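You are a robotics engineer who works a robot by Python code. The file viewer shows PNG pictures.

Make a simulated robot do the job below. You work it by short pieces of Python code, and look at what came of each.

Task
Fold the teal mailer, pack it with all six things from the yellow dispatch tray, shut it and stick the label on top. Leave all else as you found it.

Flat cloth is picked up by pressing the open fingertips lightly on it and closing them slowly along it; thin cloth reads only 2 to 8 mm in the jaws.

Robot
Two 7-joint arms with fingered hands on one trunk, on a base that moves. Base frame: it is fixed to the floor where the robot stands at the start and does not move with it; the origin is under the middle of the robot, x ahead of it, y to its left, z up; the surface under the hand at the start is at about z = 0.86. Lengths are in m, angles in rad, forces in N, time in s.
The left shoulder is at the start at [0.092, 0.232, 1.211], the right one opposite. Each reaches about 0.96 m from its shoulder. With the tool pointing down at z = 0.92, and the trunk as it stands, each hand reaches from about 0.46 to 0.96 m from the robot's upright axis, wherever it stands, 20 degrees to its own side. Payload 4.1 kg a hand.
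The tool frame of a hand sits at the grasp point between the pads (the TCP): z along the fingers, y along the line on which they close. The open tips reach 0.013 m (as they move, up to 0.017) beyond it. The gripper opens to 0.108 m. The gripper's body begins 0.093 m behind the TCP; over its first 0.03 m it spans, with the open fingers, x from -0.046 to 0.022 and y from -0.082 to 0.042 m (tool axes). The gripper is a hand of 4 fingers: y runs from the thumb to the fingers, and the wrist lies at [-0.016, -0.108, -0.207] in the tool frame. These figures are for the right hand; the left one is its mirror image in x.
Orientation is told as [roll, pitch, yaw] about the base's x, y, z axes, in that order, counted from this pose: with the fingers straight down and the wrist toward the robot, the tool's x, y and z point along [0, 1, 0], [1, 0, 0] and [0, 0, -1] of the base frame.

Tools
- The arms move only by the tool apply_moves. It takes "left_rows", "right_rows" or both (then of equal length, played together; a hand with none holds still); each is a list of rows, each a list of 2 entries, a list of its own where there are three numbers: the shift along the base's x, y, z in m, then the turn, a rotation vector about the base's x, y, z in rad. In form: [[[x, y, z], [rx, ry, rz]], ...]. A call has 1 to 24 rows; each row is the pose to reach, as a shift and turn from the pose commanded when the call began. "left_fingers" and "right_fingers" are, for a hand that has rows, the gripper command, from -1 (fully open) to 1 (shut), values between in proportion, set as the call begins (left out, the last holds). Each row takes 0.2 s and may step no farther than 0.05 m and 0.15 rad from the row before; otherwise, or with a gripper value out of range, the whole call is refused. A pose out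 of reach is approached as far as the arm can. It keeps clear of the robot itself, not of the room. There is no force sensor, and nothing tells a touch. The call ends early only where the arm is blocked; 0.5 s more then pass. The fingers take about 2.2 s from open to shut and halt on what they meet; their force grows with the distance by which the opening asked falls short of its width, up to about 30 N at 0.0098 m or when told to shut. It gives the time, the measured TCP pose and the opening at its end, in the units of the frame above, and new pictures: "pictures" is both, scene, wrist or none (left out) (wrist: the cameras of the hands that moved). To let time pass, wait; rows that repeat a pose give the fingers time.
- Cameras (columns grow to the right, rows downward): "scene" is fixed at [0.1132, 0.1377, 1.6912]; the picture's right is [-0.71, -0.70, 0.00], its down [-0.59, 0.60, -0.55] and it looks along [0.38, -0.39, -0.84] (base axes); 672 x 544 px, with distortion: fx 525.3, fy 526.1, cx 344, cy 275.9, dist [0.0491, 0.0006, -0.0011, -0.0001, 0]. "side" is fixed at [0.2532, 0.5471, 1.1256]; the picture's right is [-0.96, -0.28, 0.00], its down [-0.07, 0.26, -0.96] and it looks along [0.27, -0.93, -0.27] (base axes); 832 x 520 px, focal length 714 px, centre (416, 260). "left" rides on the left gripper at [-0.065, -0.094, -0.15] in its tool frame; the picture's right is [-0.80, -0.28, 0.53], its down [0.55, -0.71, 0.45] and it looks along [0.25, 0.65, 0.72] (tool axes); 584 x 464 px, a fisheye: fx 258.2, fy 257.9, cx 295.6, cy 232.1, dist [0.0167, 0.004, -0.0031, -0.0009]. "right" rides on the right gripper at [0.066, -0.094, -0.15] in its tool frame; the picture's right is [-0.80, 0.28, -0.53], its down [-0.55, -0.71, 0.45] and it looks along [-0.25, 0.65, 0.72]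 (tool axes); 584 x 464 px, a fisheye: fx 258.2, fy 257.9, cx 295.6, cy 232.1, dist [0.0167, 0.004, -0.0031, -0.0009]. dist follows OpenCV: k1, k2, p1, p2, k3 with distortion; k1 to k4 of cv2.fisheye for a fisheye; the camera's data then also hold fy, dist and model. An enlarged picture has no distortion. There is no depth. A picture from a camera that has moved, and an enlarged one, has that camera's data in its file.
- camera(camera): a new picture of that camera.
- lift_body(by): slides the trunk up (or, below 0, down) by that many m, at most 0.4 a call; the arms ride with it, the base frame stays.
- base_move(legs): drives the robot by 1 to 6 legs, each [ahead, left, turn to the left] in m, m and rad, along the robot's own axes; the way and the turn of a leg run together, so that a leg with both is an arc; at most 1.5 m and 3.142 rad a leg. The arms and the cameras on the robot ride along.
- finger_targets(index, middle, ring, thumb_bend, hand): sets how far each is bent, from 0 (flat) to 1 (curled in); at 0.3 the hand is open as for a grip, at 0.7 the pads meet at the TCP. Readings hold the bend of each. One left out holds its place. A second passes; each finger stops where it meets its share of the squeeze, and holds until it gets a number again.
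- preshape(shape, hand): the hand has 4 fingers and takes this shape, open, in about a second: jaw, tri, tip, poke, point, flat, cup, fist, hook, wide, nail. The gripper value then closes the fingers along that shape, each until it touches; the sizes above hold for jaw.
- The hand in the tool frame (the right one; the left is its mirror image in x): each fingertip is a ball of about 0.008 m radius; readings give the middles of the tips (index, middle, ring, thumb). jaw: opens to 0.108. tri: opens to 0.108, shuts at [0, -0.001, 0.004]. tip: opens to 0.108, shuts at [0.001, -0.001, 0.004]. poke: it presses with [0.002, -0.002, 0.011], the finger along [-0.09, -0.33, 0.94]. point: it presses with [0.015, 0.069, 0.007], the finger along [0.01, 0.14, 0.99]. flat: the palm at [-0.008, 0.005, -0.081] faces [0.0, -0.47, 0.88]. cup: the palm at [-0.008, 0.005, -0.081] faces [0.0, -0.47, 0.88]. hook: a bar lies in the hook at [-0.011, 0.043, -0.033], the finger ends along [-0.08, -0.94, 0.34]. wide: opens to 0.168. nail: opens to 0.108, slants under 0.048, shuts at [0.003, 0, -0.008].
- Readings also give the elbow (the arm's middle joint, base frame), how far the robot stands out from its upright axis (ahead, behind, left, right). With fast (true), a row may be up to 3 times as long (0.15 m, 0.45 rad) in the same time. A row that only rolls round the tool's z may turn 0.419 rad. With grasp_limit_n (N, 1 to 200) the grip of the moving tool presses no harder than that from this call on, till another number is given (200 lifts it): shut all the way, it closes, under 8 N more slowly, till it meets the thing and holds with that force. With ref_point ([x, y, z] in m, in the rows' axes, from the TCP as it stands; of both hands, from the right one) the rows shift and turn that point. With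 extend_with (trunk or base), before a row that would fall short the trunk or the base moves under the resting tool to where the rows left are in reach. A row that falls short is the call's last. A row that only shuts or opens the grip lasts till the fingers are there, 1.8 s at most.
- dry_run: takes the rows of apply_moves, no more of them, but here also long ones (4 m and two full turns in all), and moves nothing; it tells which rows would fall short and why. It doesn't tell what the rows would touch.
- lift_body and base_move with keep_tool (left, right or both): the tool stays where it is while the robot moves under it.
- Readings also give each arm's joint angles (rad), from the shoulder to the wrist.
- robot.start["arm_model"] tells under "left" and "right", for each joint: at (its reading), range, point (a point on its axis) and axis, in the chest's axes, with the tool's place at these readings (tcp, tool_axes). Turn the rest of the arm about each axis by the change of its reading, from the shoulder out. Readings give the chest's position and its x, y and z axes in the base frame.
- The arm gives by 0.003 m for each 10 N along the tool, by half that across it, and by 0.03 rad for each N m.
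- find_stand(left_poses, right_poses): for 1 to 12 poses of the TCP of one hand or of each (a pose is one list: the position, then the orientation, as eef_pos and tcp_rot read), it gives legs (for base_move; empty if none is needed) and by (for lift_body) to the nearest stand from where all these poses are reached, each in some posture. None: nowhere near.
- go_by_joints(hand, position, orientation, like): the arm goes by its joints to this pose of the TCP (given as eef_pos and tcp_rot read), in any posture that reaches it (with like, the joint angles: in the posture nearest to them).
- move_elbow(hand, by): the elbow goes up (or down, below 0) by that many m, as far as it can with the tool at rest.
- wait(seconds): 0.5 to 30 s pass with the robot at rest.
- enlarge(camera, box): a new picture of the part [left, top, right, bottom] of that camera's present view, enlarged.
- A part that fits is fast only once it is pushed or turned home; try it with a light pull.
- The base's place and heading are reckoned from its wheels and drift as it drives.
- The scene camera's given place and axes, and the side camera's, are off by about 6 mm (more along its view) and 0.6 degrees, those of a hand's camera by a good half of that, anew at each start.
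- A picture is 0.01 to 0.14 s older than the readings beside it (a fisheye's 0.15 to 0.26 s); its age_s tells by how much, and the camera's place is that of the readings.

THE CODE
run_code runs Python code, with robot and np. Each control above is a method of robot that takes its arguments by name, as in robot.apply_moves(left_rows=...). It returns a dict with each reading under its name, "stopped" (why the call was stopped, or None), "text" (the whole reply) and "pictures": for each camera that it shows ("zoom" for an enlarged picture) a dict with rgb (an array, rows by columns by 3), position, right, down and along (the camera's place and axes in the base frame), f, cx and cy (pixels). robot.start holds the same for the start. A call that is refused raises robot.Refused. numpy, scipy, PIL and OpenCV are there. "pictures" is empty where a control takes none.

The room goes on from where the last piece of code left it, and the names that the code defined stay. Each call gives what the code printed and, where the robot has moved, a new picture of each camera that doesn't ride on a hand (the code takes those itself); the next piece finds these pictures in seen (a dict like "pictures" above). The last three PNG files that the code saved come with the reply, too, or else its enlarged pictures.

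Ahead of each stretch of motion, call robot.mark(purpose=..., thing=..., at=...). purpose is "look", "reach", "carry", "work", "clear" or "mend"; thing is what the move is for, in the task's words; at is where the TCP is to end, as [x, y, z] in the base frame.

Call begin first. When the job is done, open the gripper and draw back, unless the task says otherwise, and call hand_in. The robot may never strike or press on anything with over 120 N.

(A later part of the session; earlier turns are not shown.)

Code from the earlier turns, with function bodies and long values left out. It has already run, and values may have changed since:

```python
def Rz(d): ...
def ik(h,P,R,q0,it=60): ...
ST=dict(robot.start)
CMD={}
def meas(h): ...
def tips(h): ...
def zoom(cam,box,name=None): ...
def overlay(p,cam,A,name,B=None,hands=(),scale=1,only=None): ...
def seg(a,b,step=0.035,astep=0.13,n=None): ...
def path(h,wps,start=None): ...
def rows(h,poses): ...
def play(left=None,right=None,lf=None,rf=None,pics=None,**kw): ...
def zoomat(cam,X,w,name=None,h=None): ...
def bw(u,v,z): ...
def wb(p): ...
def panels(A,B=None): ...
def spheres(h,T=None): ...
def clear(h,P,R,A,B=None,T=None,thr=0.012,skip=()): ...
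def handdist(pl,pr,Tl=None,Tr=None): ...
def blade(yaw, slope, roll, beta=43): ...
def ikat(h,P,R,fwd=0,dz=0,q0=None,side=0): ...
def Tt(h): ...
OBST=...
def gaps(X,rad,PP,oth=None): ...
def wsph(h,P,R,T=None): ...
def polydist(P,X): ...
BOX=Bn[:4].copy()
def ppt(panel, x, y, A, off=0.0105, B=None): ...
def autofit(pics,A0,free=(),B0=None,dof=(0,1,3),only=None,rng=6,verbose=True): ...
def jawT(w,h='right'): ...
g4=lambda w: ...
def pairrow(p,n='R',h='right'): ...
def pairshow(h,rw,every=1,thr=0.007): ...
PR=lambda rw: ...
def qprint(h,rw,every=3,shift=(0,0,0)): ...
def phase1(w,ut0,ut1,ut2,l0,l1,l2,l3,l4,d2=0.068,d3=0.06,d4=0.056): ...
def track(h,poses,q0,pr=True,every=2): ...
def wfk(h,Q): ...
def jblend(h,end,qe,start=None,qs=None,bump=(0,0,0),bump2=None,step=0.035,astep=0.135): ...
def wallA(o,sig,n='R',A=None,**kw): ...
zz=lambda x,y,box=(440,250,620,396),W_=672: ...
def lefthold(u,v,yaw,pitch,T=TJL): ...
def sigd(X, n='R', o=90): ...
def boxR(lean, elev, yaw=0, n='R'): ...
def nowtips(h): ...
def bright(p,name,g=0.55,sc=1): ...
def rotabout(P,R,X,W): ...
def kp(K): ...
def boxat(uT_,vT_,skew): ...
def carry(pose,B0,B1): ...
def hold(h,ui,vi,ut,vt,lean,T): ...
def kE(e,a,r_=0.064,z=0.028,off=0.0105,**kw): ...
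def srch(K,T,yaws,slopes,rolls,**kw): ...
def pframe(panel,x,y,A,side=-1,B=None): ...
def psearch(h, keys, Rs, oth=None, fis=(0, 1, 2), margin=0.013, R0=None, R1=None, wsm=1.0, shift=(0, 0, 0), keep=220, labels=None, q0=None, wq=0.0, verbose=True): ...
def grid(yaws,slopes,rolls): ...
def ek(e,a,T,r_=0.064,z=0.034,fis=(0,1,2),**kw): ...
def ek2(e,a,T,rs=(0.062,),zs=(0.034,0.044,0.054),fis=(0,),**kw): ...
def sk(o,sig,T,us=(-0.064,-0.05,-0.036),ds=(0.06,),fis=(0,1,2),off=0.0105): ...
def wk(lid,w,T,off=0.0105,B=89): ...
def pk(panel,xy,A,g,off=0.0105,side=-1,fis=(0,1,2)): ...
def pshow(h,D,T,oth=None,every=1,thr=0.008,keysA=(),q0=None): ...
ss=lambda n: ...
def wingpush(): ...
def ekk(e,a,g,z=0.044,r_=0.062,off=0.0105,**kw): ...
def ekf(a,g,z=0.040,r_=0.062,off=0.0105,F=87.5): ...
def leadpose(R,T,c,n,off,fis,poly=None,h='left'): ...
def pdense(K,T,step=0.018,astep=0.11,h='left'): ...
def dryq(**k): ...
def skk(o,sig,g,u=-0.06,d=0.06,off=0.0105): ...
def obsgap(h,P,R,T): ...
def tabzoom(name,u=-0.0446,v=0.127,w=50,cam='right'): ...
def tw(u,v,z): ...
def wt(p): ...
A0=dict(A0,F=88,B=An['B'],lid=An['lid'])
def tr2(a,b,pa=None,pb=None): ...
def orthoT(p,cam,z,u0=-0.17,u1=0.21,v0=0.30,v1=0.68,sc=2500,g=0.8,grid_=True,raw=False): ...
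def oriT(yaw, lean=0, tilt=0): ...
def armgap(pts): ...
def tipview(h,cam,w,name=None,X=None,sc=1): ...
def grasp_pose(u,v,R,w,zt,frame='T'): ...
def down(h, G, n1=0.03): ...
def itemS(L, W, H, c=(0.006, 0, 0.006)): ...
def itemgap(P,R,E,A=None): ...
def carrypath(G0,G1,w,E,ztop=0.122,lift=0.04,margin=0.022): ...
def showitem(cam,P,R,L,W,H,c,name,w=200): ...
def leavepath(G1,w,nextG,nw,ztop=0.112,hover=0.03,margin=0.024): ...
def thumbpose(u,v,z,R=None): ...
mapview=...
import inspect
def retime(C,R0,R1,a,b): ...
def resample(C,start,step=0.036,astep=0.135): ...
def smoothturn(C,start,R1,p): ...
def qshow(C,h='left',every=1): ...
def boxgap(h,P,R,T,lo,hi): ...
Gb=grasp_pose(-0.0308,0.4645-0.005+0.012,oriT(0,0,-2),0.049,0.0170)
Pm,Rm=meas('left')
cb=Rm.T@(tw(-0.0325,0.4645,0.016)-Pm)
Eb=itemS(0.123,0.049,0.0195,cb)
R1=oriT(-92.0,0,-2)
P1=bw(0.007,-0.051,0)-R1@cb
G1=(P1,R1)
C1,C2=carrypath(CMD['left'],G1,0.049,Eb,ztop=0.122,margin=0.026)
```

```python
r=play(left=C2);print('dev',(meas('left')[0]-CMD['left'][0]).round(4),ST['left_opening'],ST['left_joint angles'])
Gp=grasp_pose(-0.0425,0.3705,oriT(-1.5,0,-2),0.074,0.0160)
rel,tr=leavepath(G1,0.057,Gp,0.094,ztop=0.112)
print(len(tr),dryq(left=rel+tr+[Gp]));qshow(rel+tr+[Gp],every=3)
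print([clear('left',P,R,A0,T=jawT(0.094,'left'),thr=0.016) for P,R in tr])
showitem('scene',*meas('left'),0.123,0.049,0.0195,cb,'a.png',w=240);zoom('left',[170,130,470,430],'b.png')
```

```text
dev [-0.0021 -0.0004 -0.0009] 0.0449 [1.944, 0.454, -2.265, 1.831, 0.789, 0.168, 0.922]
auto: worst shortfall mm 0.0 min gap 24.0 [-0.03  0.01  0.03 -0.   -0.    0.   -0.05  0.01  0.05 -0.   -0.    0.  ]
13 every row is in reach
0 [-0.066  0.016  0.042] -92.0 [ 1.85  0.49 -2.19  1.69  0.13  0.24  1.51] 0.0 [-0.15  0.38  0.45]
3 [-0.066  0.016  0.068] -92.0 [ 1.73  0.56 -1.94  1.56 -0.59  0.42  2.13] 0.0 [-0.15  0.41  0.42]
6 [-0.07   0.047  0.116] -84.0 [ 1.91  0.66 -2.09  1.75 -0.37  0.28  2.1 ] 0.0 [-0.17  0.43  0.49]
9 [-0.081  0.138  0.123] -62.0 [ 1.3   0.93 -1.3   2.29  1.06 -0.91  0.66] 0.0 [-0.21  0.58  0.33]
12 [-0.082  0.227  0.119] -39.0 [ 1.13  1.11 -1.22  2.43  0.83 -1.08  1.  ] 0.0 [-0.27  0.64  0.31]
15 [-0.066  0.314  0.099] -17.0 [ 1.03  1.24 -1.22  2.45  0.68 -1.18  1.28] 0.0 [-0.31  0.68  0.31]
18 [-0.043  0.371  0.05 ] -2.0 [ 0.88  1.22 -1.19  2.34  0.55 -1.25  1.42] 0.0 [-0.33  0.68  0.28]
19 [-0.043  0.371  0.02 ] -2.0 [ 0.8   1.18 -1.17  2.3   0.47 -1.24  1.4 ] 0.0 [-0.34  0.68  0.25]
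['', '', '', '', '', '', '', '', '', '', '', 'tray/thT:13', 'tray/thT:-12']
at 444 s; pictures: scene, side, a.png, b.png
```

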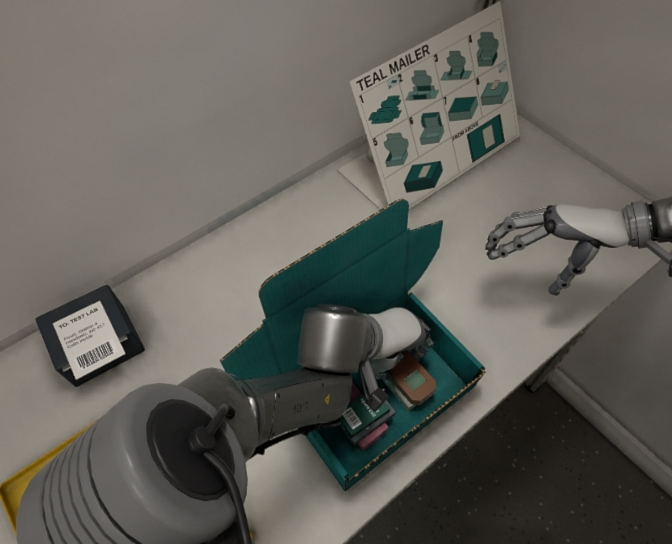

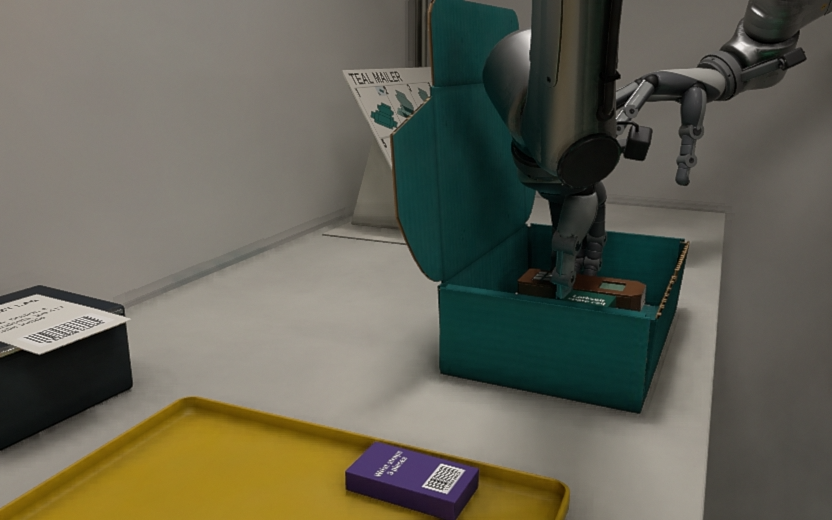

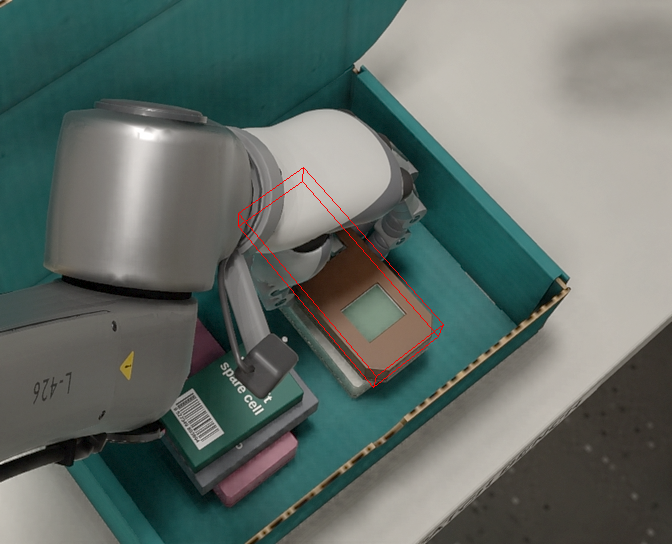

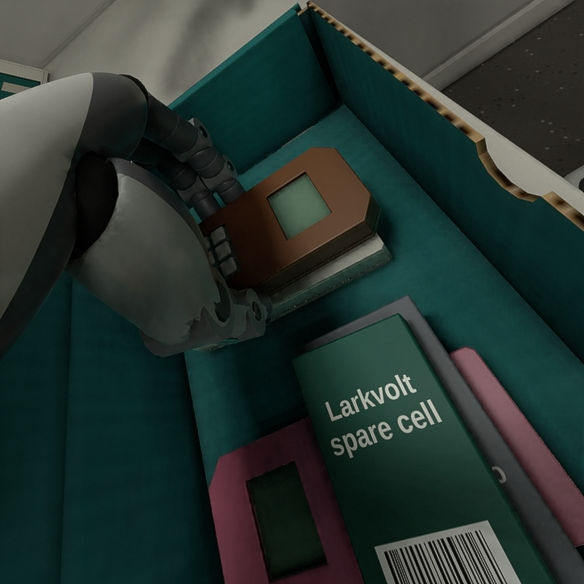

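```python
robot.mark(purpose='clear',thing='brown handset',at=list(rel[-1][0]))
r=play(left=[G1]+rel,lf=g4(0.058))
robot.mark(purpose='reach',thing='purple carton',at=list(Gp[0]))
r=play(left=tr+[tr[-1]],lf=g4(0.096))
print(ST['left_opening'],ST['left_joint angles'],wt(tips('left')).round(4))
p=mapview('a.png',u0=-0.13,u1=0.04,v0=0.30,v1=0.46,z=0.0198)
z=zoomat('scene',bw(0,0,0.03),200);I=orthoT(z,'scene',0.046,u0=-0.18,u1=0.03,v0=-0.08,v1=0.22,sc=3000);I.save('b.png')
```

```text
0.0953 [1.527, 1.29, -2.011, 2.34, 0.426, -0.969, 1.831] [[ 0.0114  0.3583  0.0472]
 [ 0.0122  0.3766  0.0473]
 [ 0.013   0.394   0.0509]
 [-0.0997  0.3769  0.044 ]]
at 450 s; pictures: scene, side, a.png, b.png
```

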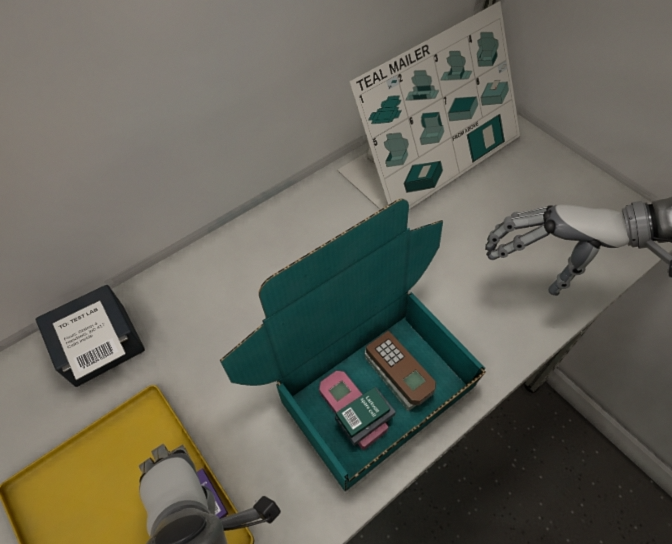

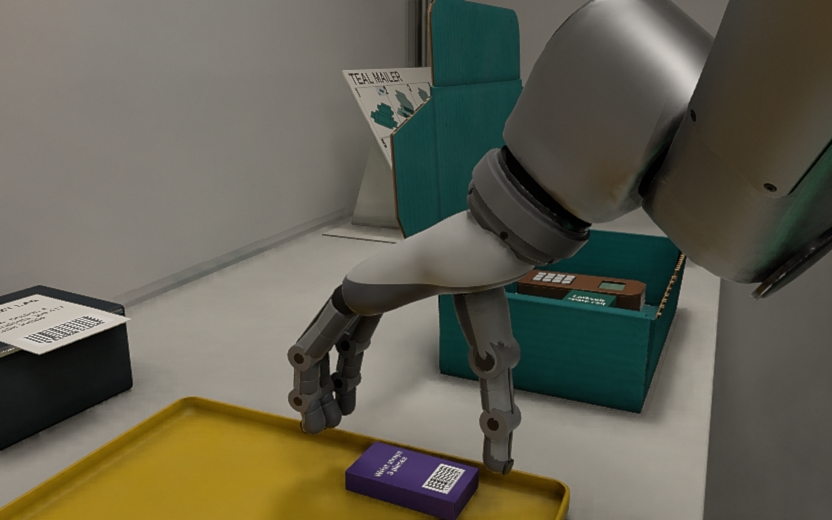

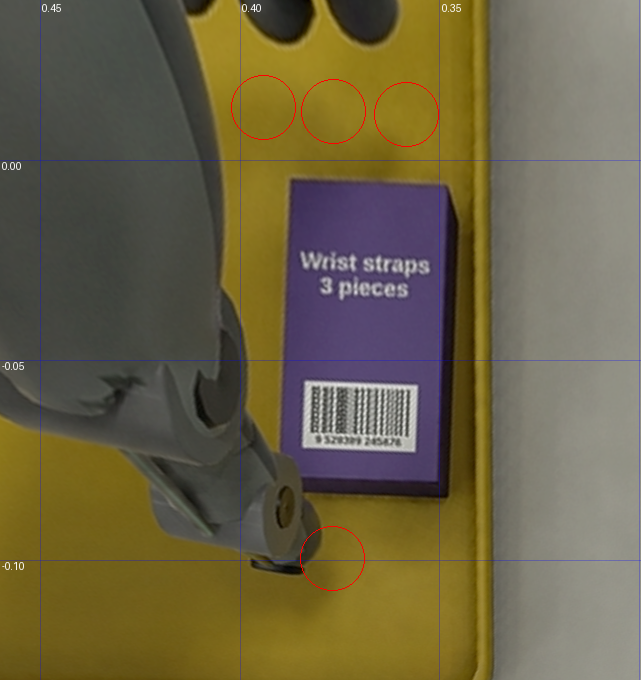

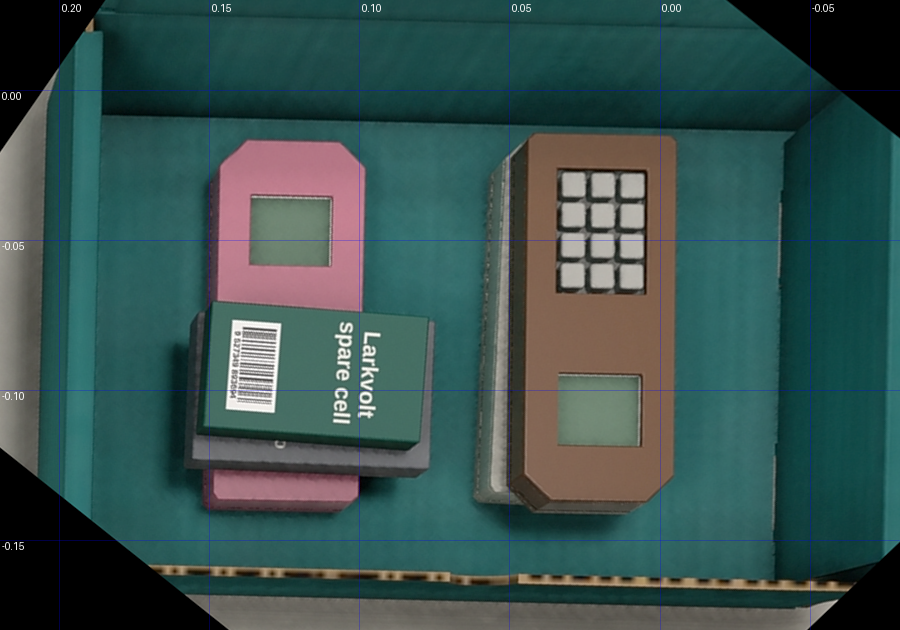

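```python
Gp=grasp_pose(-0.0412,0.3725,oriT(-1.5,0,-2),0.074,0.0155)
r=play(left=down('left',Gp))
print(wt(tips('left')).round(4),'dev',(meas('left')[0]-CMD['left'][0]).round(4))
r=play(left=[Gp],lf=1,grasp_limit_n=9)
print(ST['left_opening'],wt(tips('left')).round(4),'dev',(meas('left')[0]-CMD['left'][0]).round(4))
p=mapview('a.png',u0=-0.13,u1=0.04,v0=0.30,v1=0.46,z=0.0198)
Pm,Rm=meas('left');cp=Rm.T@(tw(-0.0425,0.3705,0.013)-Pm);Ep=itemS(0.039,0.074,0.0135,cp)
R1=oriT(-1.5,0,-2);P1=bw(0.003,-0.0475,0)-R1@cp;P1[2]=Pm[2]+0.0392+0.0020;G1=(P1,R1)
C1,C2=carrypath(CMD['left'],G1,0.074,Ep,ztop=0.122,margin=0.026)
print(len(C1),dryq(left=C1+C2));qshow(C1+C2,every=2)
print([clear('left',P,R,A0,T=jawT(0.084,'left'),thr=0.016) for P,R in (C1+C2)[6:]],[itemgap(P,R,Ep) for P,R in (C1+C2)[6::2]])
```

```text
[[ 0.0142  0.3622  0.0172]
 [ 0.015   0.3804  0.0173]
 [ 0.0159  0.3979  0.0209]
 [-0.0968  0.381   0.014 ]] dev [-0.      0.0003 -0.0006]
0.0702 [[ 0.0012  0.3627  0.0183]
 [ 0.0018  0.3801  0.0171]
 [-0.0029  0.3992  0.021 ]
 [-0.0835  0.3788  0.0151]] dev [ 0.0003  0.0003 -0.0001]
auto: worst shortfall mm 0.0 min gap 26.0 [-0.02  0.01  0.05 -0.    0.    0.   -0.03  0.01  0.05 -0.   -0.    0.  ]
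14 every row is in reach
0 [-0.041  0.372  0.028] -2.0 [ 0.89  1.22 -1.27  2.31  0.5  -1.2   1.45] 0.0 [-0.33  0.68  0.27]
2 [-0.041  0.372  0.06 ] -2.0 [ 0.91  1.24 -1.19  2.35  0.58 -1.25  1.41] 0.0 [-0.33  0.68  0.28]
4 [-0.057  0.316  0.093] -1.0 [ 1.13  1.18 -1.34  2.43  0.64 -1.37  1.58] 0.0 [-0.29  0.66  0.32]
6 [-0.071  0.255  0.117] -1.0 [ 1.36  1.06 -1.48  2.47  0.71 -1.45  1.77] 0.0 [-0.23  0.61  0.36]
8 [-0.08   0.19   0.131] -1.0 [ 1.54  0.89 -1.57  2.44  0.79 -1.49  1.93] 0.0 [-0.19  0.55  0.39]
10 [-0.083  0.122  0.134] -1.0 [ 1.66  0.71 -1.62  2.36  0.87 -1.51  2.05] 0.0 [-0.16  0.47  0.41]
12 [-0.08   0.055  0.128] -1.0 [ 1.72  0.53 -1.63  2.22  0.92 -1.5   2.1 ] 0.0 [-0.15  0.4   0.42]
14 [-0.075  0.023  0.099] -2.0 [ 1.67  0.42 -1.64  2.12  0.88 -1.51  2.1 ] 0.0 [-0.14  0.37  0.39]
16 [-0.075  0.023  0.068] -2.0 [ 1.59  0.4  -1.65  2.09  0.8  -1.54  2.09] 0.0 [-0.14  0.37  0.35]
17 [-0.075  0.023  0.061] -2.0 [ 1.56  0.39 -1.65  2.08  0.78 -1.54  2.08] 0.0 [-0.14  0.37  0.34]
['', '', '', '', '', '', '', '', '', 'lid/mid2:15 lid/mid1:15', 'B/mid3:16 B/mid2:16 lid/mid2:15 lid/mid1:15 lid/mid3:16', 'B/mid2:15 B/mid3:15 lid/mid2:14 lid/mid1:14 lid/mid3:16'] [('oL', 38), ('sL', 30), ('F', 57), ('lid', 53), ('lid', 45), ('B', 44)]
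at 453 s; pictures: scene, side, a.png
```

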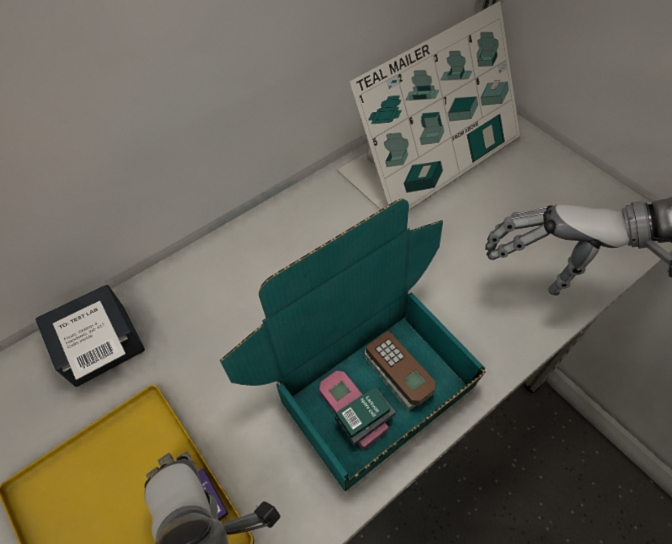

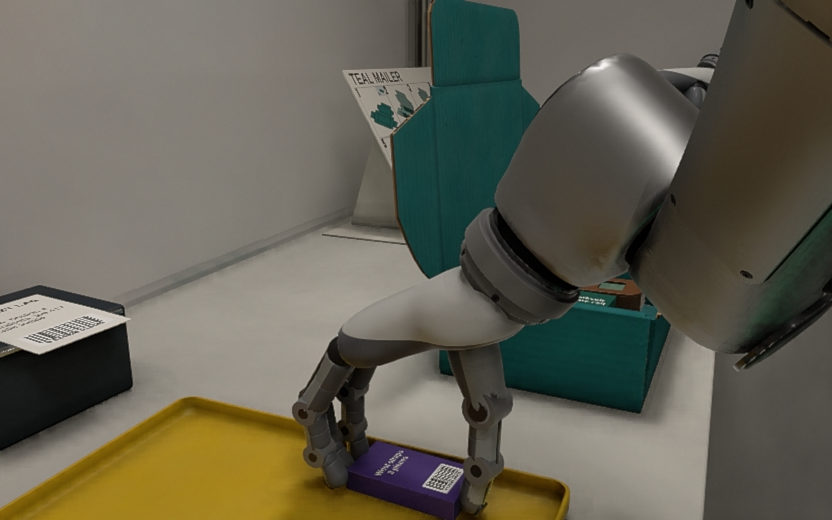

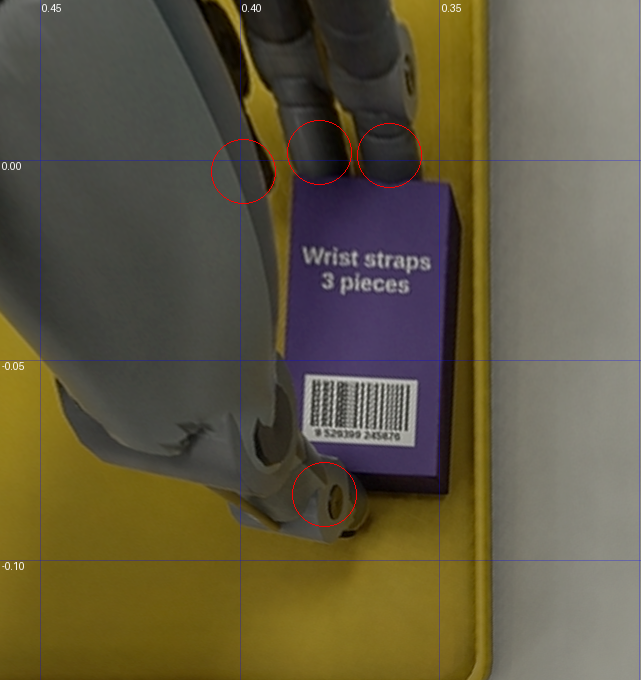

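```python
robot.mark(purpose='carry',thing='purple carton',at=list(G1[0]))
r=play(left=C1)
print(ST['left_opening'],ST['left_joint angles'],'dev',(meas('left')[0]-CMD['left'][0]).round(4))
showitem('side',*meas('left'),0.039,0.074,0.0135,cp,'a.png',w=300)
if ST['left_opening']>0.06 and not r.get('stopped'):
    r=play(left=C2);print(ST['left_opening'],ST['left_joint angles'],'dev',(meas('left')[0]-CMD['left'][0]).round(4))
    showitem('side',*meas('left'),0.039,0.074,0.0135,cp,'b.png',w=200);zoom('left',[170,130,470,430],'c.png')
```

```text
0.0694 [1.855, 0.445, -1.742, 2.149, 0.969, -1.375, 2.187] dev [ 0.0032 -0.0031 -0.0005]
0.0699 [1.759, 0.387, -1.829, 2.112, 0.836, -1.37, 2.244] dev [ 0.0013 -0.0007 -0.0002]
at 459 s; pictures: scene, side, a.png, b.png, c.png
```

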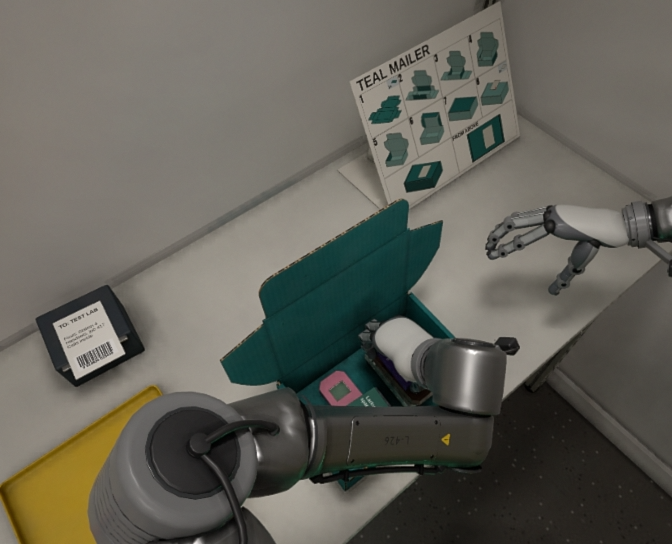

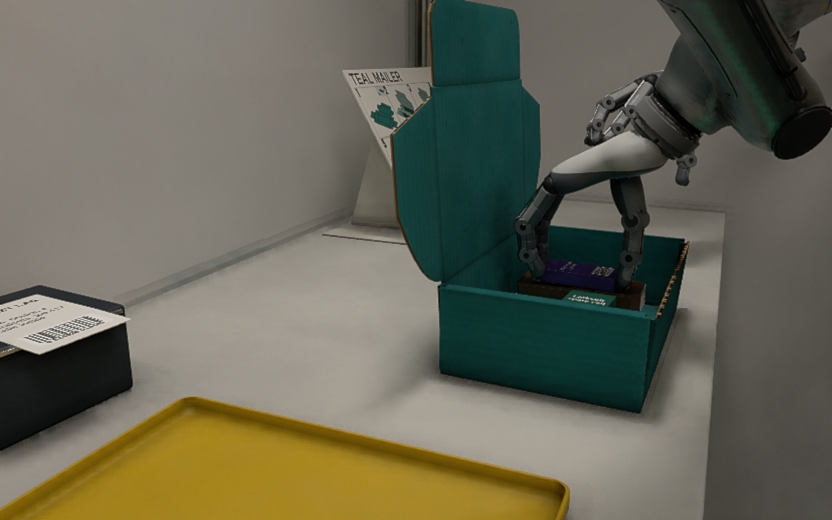

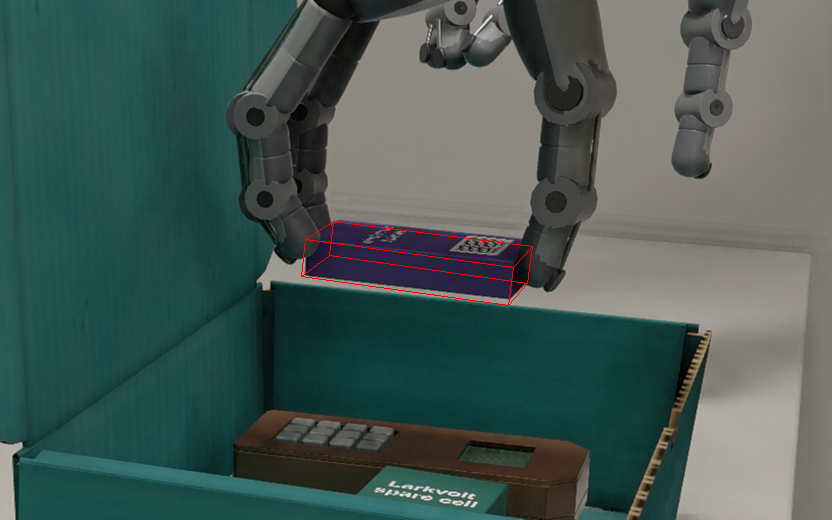

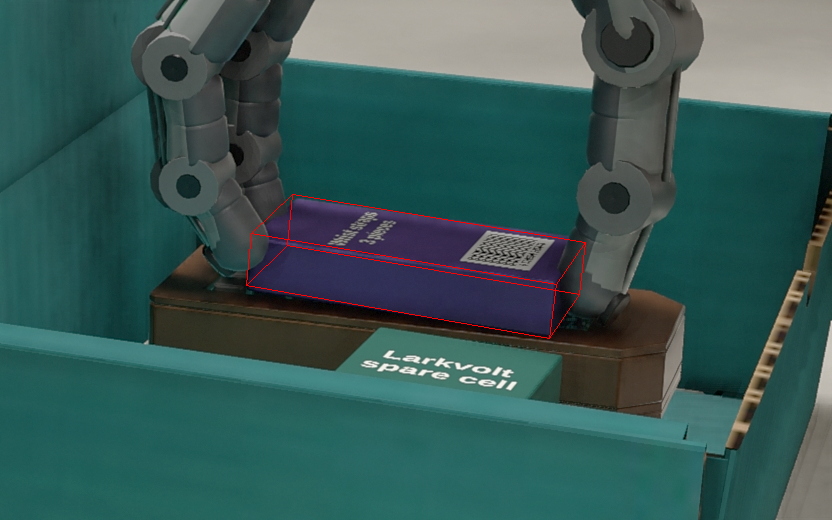

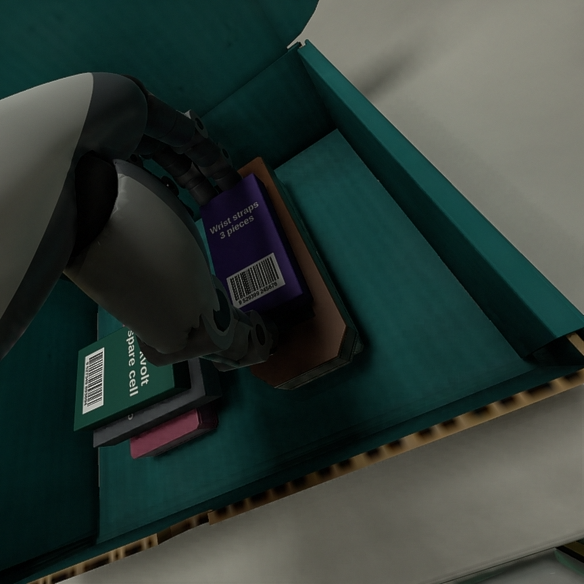

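```python
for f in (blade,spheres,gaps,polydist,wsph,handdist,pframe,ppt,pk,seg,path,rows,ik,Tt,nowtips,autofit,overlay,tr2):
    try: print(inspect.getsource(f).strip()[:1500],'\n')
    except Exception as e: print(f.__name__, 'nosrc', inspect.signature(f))
print(A0,OBST);print(jawT(0.055,'left'),jawT(0.005,'left'))
```

```text
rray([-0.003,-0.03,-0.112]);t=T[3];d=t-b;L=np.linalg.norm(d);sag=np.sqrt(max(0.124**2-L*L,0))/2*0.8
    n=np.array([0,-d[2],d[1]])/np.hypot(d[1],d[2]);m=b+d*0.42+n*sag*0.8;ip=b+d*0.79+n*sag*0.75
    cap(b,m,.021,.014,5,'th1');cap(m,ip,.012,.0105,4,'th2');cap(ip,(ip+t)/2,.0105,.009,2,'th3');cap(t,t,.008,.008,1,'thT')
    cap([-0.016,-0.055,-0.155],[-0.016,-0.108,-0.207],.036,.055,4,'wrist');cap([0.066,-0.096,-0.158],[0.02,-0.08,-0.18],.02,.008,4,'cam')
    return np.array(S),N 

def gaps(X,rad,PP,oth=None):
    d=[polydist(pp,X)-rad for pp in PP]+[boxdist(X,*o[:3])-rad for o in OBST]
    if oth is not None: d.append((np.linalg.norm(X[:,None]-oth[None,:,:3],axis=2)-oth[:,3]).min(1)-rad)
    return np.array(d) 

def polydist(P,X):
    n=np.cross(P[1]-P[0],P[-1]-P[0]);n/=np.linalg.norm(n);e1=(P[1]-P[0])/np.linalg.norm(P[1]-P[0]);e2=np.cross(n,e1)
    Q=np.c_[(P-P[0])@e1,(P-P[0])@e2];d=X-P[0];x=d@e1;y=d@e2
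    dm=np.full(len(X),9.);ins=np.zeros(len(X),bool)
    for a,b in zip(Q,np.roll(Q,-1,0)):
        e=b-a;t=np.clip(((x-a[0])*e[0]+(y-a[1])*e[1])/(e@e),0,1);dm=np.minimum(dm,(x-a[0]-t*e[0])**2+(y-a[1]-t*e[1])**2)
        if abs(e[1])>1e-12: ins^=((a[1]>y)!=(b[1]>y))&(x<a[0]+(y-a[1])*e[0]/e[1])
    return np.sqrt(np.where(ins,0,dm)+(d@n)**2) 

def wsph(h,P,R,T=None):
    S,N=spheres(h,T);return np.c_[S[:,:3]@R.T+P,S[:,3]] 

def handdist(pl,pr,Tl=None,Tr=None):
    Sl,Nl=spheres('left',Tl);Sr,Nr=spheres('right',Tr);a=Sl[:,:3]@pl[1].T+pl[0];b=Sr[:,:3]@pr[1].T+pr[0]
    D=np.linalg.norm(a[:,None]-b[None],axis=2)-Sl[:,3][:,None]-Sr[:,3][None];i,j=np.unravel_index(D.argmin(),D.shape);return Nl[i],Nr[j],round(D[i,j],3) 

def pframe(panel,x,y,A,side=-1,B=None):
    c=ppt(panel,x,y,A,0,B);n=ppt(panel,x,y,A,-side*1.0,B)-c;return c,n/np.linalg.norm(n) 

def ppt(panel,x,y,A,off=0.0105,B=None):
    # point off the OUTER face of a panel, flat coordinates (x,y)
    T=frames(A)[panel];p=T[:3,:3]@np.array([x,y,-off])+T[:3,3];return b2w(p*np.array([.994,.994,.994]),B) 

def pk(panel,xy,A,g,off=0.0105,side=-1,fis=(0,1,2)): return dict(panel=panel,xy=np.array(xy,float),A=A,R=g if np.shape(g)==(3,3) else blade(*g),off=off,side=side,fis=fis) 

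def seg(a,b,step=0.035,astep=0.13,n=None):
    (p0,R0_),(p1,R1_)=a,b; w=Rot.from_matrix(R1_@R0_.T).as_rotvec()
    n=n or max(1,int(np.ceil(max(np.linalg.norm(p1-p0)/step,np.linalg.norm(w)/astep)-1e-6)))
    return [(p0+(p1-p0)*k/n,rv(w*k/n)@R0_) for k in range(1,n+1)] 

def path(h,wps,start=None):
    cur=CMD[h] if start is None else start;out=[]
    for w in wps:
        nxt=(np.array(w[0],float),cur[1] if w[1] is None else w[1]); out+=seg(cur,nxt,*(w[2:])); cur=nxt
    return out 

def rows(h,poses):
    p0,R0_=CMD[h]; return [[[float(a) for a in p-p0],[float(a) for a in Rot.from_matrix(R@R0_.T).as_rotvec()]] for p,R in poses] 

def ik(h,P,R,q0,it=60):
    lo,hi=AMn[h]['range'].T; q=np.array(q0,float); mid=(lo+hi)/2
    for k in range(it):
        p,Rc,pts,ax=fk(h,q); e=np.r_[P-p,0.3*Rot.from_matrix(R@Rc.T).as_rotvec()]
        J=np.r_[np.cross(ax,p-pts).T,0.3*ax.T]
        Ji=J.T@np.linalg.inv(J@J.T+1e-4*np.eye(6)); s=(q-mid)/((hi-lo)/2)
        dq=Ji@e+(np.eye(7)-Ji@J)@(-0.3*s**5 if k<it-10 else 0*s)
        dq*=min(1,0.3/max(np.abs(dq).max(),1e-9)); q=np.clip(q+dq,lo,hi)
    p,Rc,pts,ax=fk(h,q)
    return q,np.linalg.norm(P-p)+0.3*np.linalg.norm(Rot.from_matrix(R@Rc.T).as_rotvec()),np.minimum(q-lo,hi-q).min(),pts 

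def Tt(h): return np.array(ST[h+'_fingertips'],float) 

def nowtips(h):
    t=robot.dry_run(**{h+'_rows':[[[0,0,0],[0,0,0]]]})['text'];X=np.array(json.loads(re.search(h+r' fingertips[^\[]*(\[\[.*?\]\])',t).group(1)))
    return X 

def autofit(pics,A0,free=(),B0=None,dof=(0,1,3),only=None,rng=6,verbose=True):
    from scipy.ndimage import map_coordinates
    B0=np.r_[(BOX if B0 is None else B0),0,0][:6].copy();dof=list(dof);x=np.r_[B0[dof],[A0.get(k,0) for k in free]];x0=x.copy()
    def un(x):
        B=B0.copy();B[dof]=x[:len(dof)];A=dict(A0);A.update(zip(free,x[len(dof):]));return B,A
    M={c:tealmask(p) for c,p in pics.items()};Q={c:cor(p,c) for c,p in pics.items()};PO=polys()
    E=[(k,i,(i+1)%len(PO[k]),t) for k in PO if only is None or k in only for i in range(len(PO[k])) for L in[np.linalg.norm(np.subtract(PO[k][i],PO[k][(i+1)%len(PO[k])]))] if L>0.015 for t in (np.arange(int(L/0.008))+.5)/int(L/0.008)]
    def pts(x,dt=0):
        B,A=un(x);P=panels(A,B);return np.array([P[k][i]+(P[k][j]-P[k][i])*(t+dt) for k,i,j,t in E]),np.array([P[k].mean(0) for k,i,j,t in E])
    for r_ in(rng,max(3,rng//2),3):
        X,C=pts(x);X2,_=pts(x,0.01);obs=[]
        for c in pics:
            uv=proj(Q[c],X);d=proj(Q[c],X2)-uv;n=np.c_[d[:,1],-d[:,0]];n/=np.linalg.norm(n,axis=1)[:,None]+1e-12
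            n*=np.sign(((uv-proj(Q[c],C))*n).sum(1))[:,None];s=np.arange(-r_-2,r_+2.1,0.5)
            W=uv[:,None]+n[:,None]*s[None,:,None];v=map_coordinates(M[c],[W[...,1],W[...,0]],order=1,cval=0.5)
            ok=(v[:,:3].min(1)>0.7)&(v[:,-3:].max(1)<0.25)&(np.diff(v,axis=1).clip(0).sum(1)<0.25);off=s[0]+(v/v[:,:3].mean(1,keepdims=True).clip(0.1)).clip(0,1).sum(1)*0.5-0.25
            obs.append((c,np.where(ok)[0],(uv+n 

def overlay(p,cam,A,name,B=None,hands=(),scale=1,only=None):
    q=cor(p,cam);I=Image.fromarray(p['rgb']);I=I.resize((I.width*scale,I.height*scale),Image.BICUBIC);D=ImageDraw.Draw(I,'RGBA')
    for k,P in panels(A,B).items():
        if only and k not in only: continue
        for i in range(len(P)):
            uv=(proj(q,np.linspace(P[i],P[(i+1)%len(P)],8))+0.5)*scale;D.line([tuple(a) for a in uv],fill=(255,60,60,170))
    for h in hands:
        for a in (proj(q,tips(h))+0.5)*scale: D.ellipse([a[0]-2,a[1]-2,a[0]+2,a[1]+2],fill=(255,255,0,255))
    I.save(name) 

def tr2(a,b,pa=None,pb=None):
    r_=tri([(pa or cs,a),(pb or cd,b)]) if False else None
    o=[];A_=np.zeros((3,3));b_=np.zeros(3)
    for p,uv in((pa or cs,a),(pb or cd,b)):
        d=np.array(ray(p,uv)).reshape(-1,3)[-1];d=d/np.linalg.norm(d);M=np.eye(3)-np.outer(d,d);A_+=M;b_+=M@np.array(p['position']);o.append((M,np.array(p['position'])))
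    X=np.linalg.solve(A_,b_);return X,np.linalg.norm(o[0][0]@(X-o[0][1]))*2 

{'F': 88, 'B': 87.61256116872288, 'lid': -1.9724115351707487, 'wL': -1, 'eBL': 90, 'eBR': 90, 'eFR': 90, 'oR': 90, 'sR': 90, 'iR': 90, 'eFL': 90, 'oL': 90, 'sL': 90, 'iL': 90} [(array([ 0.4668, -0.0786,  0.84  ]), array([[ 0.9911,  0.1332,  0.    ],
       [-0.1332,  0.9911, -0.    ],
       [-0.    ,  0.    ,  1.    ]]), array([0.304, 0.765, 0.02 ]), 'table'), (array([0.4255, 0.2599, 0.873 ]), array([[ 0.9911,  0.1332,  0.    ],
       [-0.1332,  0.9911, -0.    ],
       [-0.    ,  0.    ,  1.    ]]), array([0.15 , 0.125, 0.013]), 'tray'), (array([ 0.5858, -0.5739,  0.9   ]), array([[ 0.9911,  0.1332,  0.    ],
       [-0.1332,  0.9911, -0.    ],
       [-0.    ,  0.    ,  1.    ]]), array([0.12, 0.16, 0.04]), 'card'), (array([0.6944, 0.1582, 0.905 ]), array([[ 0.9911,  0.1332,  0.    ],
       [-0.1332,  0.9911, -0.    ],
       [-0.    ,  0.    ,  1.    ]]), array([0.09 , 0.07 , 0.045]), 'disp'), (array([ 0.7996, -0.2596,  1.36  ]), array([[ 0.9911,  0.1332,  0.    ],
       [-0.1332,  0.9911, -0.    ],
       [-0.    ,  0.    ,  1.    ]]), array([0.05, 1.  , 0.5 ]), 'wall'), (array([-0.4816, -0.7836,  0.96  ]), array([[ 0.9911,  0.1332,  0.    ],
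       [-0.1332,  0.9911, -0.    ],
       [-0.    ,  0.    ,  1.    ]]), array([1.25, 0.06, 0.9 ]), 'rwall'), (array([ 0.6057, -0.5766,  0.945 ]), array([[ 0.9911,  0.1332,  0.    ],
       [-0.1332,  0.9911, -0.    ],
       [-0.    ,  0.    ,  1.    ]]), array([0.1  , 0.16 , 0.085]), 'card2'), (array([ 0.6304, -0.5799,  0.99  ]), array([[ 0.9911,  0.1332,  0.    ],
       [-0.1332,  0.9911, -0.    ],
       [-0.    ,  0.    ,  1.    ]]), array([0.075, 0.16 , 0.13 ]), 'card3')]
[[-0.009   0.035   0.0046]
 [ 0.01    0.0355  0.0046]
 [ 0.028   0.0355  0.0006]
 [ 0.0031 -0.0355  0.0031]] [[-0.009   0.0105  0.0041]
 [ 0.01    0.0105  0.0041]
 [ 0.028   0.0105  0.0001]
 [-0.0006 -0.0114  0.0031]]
at 459 s; pictures: none, as the robot has not moved
```

```python
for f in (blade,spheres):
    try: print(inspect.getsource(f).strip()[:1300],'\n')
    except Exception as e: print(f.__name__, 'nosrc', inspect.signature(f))
print(wt(meas('right')[0]),meas('right')[1].round(2),ST['right_joint angles'],ST['right_opening'],ST['right_shape'],ST['left_shape'])
print(wt(np.array(ST['right_elbow'])),wt(np.array(ST['chest position'])))
```

```text
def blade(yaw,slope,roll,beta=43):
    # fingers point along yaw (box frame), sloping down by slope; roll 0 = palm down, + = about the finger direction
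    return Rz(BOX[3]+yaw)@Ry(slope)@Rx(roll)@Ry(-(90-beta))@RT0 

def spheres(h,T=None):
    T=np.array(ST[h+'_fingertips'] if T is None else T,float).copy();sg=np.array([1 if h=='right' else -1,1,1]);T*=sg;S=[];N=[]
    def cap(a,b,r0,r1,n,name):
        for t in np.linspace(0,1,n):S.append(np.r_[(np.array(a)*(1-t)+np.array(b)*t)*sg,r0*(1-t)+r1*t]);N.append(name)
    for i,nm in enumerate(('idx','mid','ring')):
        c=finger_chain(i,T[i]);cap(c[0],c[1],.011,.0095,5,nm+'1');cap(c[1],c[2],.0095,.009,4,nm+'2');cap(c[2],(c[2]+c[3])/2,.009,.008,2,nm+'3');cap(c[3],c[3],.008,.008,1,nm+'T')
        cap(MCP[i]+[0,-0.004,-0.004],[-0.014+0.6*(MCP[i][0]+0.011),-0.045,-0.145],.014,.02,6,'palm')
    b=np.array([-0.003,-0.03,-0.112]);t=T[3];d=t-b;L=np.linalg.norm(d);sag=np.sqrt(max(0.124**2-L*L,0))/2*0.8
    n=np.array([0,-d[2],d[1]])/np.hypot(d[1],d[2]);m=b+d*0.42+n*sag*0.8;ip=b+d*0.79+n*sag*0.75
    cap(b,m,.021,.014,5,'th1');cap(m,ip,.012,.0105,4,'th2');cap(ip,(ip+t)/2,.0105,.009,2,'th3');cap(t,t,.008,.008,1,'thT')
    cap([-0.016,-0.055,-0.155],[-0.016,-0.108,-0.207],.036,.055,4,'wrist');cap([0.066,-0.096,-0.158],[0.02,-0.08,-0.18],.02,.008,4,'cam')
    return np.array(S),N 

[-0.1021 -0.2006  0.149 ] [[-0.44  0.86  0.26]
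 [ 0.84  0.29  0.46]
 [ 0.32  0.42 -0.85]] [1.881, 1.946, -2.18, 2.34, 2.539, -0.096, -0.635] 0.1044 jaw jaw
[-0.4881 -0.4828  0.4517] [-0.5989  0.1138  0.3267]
at 459 s; pictures: none, as the robot has not moved
```

```python
SG={'left':1,'right':-1}
def sideR(h,phi,psi=0,roll=0):
    s=SG[h];u_=np.array([1.,0,0]);z=np.array([0,-s*np.cos(np.radians(phi)),-np.sin(np.radians(phi))]);R=np.c_[np.cross(u_,z),u_,z]
    return Rz(BOX[3]+s*psi)@R@Rz(s*roll)
def lidpt(s,v,d,A=None):
    # s from the lid hinge, v across, d in front of (inside) the lid
    return ppt('lid',0.162+s,v,A0 if A is None else A,off=-d)
def wingpose(h,a,d,s,R,w,A=None): return lidpt(s,SG[h]*(0.1225+a),d,A)-R@jawT(w,h)[3],R
def pushed(h,P,R,T,panel,A,lo,hi=181):
    S=wsph(h,P,R,T)
    for th in np.arange(lo,hi,1.0):
        if (polydist(panels(dict(A,**{panel:th}))[panel],S[:,:3])-S[:,3]).min()>0.0012: return th
    return None
def arc(r,th,o=0.0095): t=np.radians(th);return r*np.cos(t)+o*np.sin(t),r*np.sin(t)-o*np.cos(t)
for phi,psi in ((25,0),(35,0),(35,10)):
    print('phi',phi,'psi',psi)
    for h in('left','right'):
        R=sideR(h,phi,psi);pn='wL' if h=='left' else 'wR';q=None;wa=0
        for a,d,w in [(0.050,-0.03,0.058),(0.050,-0.015,0.058)]+[arc(0.049,t)+(0.058,) for t in (15,45,75,105,135)]+[(-0.040,0.0128,0.005)]:
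            P,_=wingpose(h,a,d,0.085,R,w);T=jawT(w,h);wa=pushed(h,P,R,T,pn,A0,wa if w>0.01 else 170) or 180
            q,e,m,pts=ikat(h,P,R,q0=q)
            print(' ',h,round(a,3),round(d,3),'wing',wa,'e%.3f m%.2f'%(e,m),wt(pts[3]).round(2),clear(h,P,R,dict(A0,**{pn:wa}),T=T,thr=0.01,skip=(pn,)))
```

```text
phi 25 psi 0
  left 0.05 -0.03 wing 180 e0.000 m0.62 [-0.28  0.65  0.27] 
  left 0.05 -0.015 wing 180.0 e0.000 m0.56 [-0.3   0.65  0.22] 
  left 0.05 0.004 wing 180.0 e0.000 m0.50 [-0.32  0.64  0.19] 
  left 0.041 0.028 wing 180.0 e0.000 m0.42 [-0.33  0.64  0.15] 
  left 0.022 0.045 wing 180.0 e0.000 m0.36 [-0.34  0.61  0.12] 
  left -0.004 0.05 wing 180.0 e0.000 m0.34 [-0.33  0.58  0.09] 
  left -0.028 0.041 wing 180.0 e0.000 m0.37 [-0.32  0.56  0.08] 
  left -0.04 0.013 wing 175.0 e0.000 m0.39 [-0.31  0.54  0.07] lid/idxT:1 lid/midT:2 lid/ringT:3
  right 0.05 -0.03 wing 180 e0.000 m0.59 [-0.34 -0.46  0.26] 
  right 0.05 -0.015 wing 180.0 e0.000 m0.54 [-0.36 -0.45  0.22] 
  right 0.05 0.004 wing 180.0 e0.000 m0.48 [-0.37 -0.45  0.2 ] 
  right 0.041 0.028 wing 180.0 e0.000 m0.39 [-0.39 -0.45  0.19] 
  right 0.022 0.045 wing 180.0 e0.000 m0.32 [-0.39 -0.45  0.17] 
  right -0.004 0.05 wing 180.0 e0.000 m0.29 [-0.38 -0.43  0.14] 
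  right -0.028 0.041 wing 180.0 e0.000 m0.30 [-0.37 -0.4   0.12] 
  right -0.04 0.013 wing 175.0 e0.000 m0.31 [-0.36 -0.39  0.11] lid/idxT:1 lid/midT:2 lid/ringT:3
phi 35 psi 0
  left 0.05 -0.03 wing 180 e0.000 m0.59 [-0.28  0.64  0.28] 
  left 0.05 -0.015 wing 180.0 e0.000 m0.54 [-0.29  0.64  0.24] 
  left 0.05 0.004 wing 180.0 e0.000 m0.48 [-0.3   0.64  0.2 ] 
  left 0.041 0.028 wing 180.0 e0.000 m0.39 [-0.31  0.63  0.17] 
  left 0.022 0.045 wing 180.0 e0.000 m0.34 [-0.31  0.62  0.15] 
  left -0.004 0.05 wing 180.0 e0.000 m0.32 [-0.3   0.6   0.13] 
  left -0.028 0.041 wing 180.0 e0.000 m0.35 [-0.29  0.57  0.12] 
  left -0.04 0.013 wing 175.0 e0.000 m0.37 [-0.29  0.56  0.12] lid/idxT:1 lid/midT:2 lid/ringT:3
  right 0.05 -0.03 wing 180 e0.000 m0.54 [-0.3  -0.42  0.44] 
  right 0.05 -0.015 wing 180.0 e0.000 m0.50 [-0.3  -0.42  0.46] 
  right 0.05 0.004 wing 180.0 e0.000 m0.45 [-0.31 -0.42  0.47] 
  right 0.041 0.028 wing 180.0 e0.000 m0.36 [-0.32 -0.42  0.49] 
  right 0.022 0.045 wing 180.0 e0.000 m0.27 [-0.31 -0.41  0.51] 
  right -0.004 0.05 wing 180.0 e0.000 m0.23 [-0.29 -0.39  0.52] 
  right -0.028 0.041 wing 180.0 e0.000 m0.22 [-0.27 -0.36  0.53] 
  right -0.04 0.013 wing 175.0 e0.000 m0.23 [-0.26 -0.35  0.53] lid/idxT:1 lid/midT:2 lid/ringT:3
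phi 35 psi 10
  left 0.05 -0.03 wing 180 e0.000 m0.51 [-0.29  0.63  0.19] 
  left 0.05 -0.015 wing 180.0 e0.000 m0.46 [-0.31  0.61  0.14] 
  left 0.05 0.004 wing 180.0 e0.000 m0.40 [-0.32  0.6   0.12] 
  left 0.041 0.028 wing 180.0 e0.000 m0.32 [-0.33  0.6   0.11] 
  left 0.022 0.045 wing 180.0 e0.000 m0.27 [-0.33  0.59  0.1 ] 
  left -0.004 0.05 wing 180.0 e0.000 m0.26 [-0.31  0.57  0.09] 
  left -0.028 0.041 wing 180.0 e0.000 m0.29 [-0.3   0.55  0.09] 
  left -0.04 0.013 wing 180 e0.000 m0.31 [-0.3   0.53  0.08] lid/ringT:-1 lid/midT:1 lid/ring3:1
  right 0.05 -0.03 wing 180 e0.000 m0.23 [-0.28 -0.38  0.51] 
  right 0.05 -0.015 wing 180.0 e0.000 m0.20 [-0.29 -0.39  0.52] 
  right 0.05 0.004 wing 180.0 e0.000 m0.17 [-0.3  -0.39  0.52] 
  right 0.041 0.028 wing 180.0 e0.000 m0.13 [-0.31 -0.39  0.53] 
  right 0.022 0.045 wing 180.0 e0.000 m0.10 [-0.3  -0.38  0.54] 
  right -0.004 0.05 wing 180.0 e0.000 m0.09 [-0.29 -0.36  0.55] 
  right -0.028 0.041 wing 180.0 e0.000 m0.08 [-0.26 -0.33  0.56] 
  right -0.04 0.013 wing 180 e0.000 m0.06 [-0.25 -0.32  0.56] lid/ringT:-1 lid/midT:1 lid/ring3:1
at 459 s; pictures: none, as the robot has not moved
```

```python
h='left';pn='wL'
for phi,psi,lid in ((30,0,-2),(30,-8,-2),(30,0,10)):
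    print('phi',phi,'psi',psi,'lid',lid);R=sideR(h,phi,psi);wa=0;A=dict(A0,lid=lid)
    for a,d,w in [(0.050,-0.03,0.058),(0.050,-0.015,0.058)]+[arc(0.049,t)+(0.058,) for t in (0,15,30,45,60,75,90,105,120,135)]:
        P,_=wingpose(h,a,d,0.085,R,w);T=jawT(w,h)
        S=wsph(h,P,R,T);N=spheres(h,T)[1]
        x=pushed(h,P,R,T,pn,A,wa);wa=180 if x is None else x
        dd=polydist(panels(dict(A,**{pn:wa}))[pn],S[:,:3])-S[:,3]
        print(' ',round(a,3),round(d,3),'wing',wa,N[dd.argmin()],round(dd.min()*1000,1),clear(h,P,R,dict(A,**{pn:wa}),T=T,thr=0.012,skip=(pn,)))
```

```text
phi 30 psi 0 lid -2
  0.05 -0.03 wing 0.0 th2 6.5 
  0.05 -0.015 wing 8.0 th2 1.4 
  0.049 -0.01 wing 13.0 th2 1.8 
  0.05 0.004 wing 22.0 th2 1.5 
  0.047 0.016 wing 32.0 th3 2.2 
  0.041 0.028 wing 45.0 thT 1.4 
  0.033 0.038 wing 60.0 thT 1.4 
  0.022 0.045 wing 75.0 thT 1.4 
  0.01 0.049 wing 90.0 thT 1.4 
  -0.004 0.05 wing 105.0 thT 1.5 
  -0.016 0.047 wing 120.0 thT 1.5 
  -0.028 0.041 wing 135.0 thT 1.5 
phi 30 psi -8 lid -2
  0.05 -0.03 wing 0.0 th2 9.9 
  0.05 -0.015 wing 5.0 th2 1.5 
  0.049 -0.01 wing 10.0 th2 1.7 
  0.05 0.004 wing 19.0 th2 1.6 
  0.047 0.016 wing 30.0 thT 1.4 
  0.041 0.028 wing 45.0 thT 1.4 
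  0.033 0.038 wing 60.0 thT 1.4 
  0.022 0.045 wing 75.0 thT 1.4 
  0.01 0.049 wing 90.0 thT 1.4 
  -0.004 0.05 wing 105.0 thT 1.5 
  -0.016 0.047 wing 120.0 thT 1.5 
  -0.028 0.041 wing 135.0 thT 1.5 
phi 30 psi 0 lid 10
  0.05 -0.03 wing 0.0 th2 25.9 
  0.05 -0.015 wing 0.0 th2 11.4 
  0.049 -0.01 wing 0.0 th2 6.0 
  0.05 0.004 wing 7.0 th2 2.0 
  0.047 0.016 wing 18.0 th2 2.3 
  0.041 0.028 wing 28.0 th2 1.2 
  0.033 0.038 wing 45.0 thT 1.5 
  0.022 0.045 wing 66.0 thT 1.2 
  0.01 0.049 wing 90.0 thT 1.4 
  -0.004 0.05 wing 114.0 thT 1.4 
  -0.016 0.047 wing 137.0 thT 1.7 
  -0.028 0.041 wing 156.0 thT 1.4
at 459 s; pictures: none, as the robot has not moved
```

```python
z1=zoomat('side',lidpt(0.11,0,0),420);z2=zoomat('scene',lidpt(0.11,0,0),300)
overlay(z1,'side',A0,'a.png',only=('lid','T','wL','wR','B','oL','F'));overlay(z2,'scene',A0,'b.png',only=('lid','T','wL','wR','B','oR','F'))
print(autofit({'side':z1,'scene':z2},A0,free=('lid','T','wL','wR'),dof=(),only=('lid','T','wL','wR')))
```

```text
[ 0.2849 -0.1219  0.8648 -9.0623] T [-0.0785  0.0679] -1.4 {'F': 88.0, 'B': 87.6, 'lid': -2.4, 'wL': -1.5, 'eBL': 90.0, 'eBR': 90.0, 'eFR': 90.0, 'oR': 90.0, 'sR': 90.0, 'iR': 90.0, 'eFL': 90.0, 'oL': 90.0, 'sL': 90.0, 'iL': 90.0, 'T': 0.6, 'wR': 1.0} n [39, 86] med 0.67
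(array([ 0.2849, -0.1219,  0.8648, -9.0623,  0.    ,  0.    ]), {'F': 88.0, 'B': 87.61256116872288, 'lid': -2.41256403039312, 'wL': -1.4634251215002263, 'eBL': 90.0, 'eBR': 90.0, 'eFR': 90.0, 'oR': 90.0, 'sR': 90.0, 'iR': 90.0, 'eFL': 90.0, 'oL': 90.0, 'sL': 90.0, 'iL': 90.0, 'T': 0.5995458892884239, 'wR': 0.9930139453161626})
at 459 s; pictures: a.png, b.png
```

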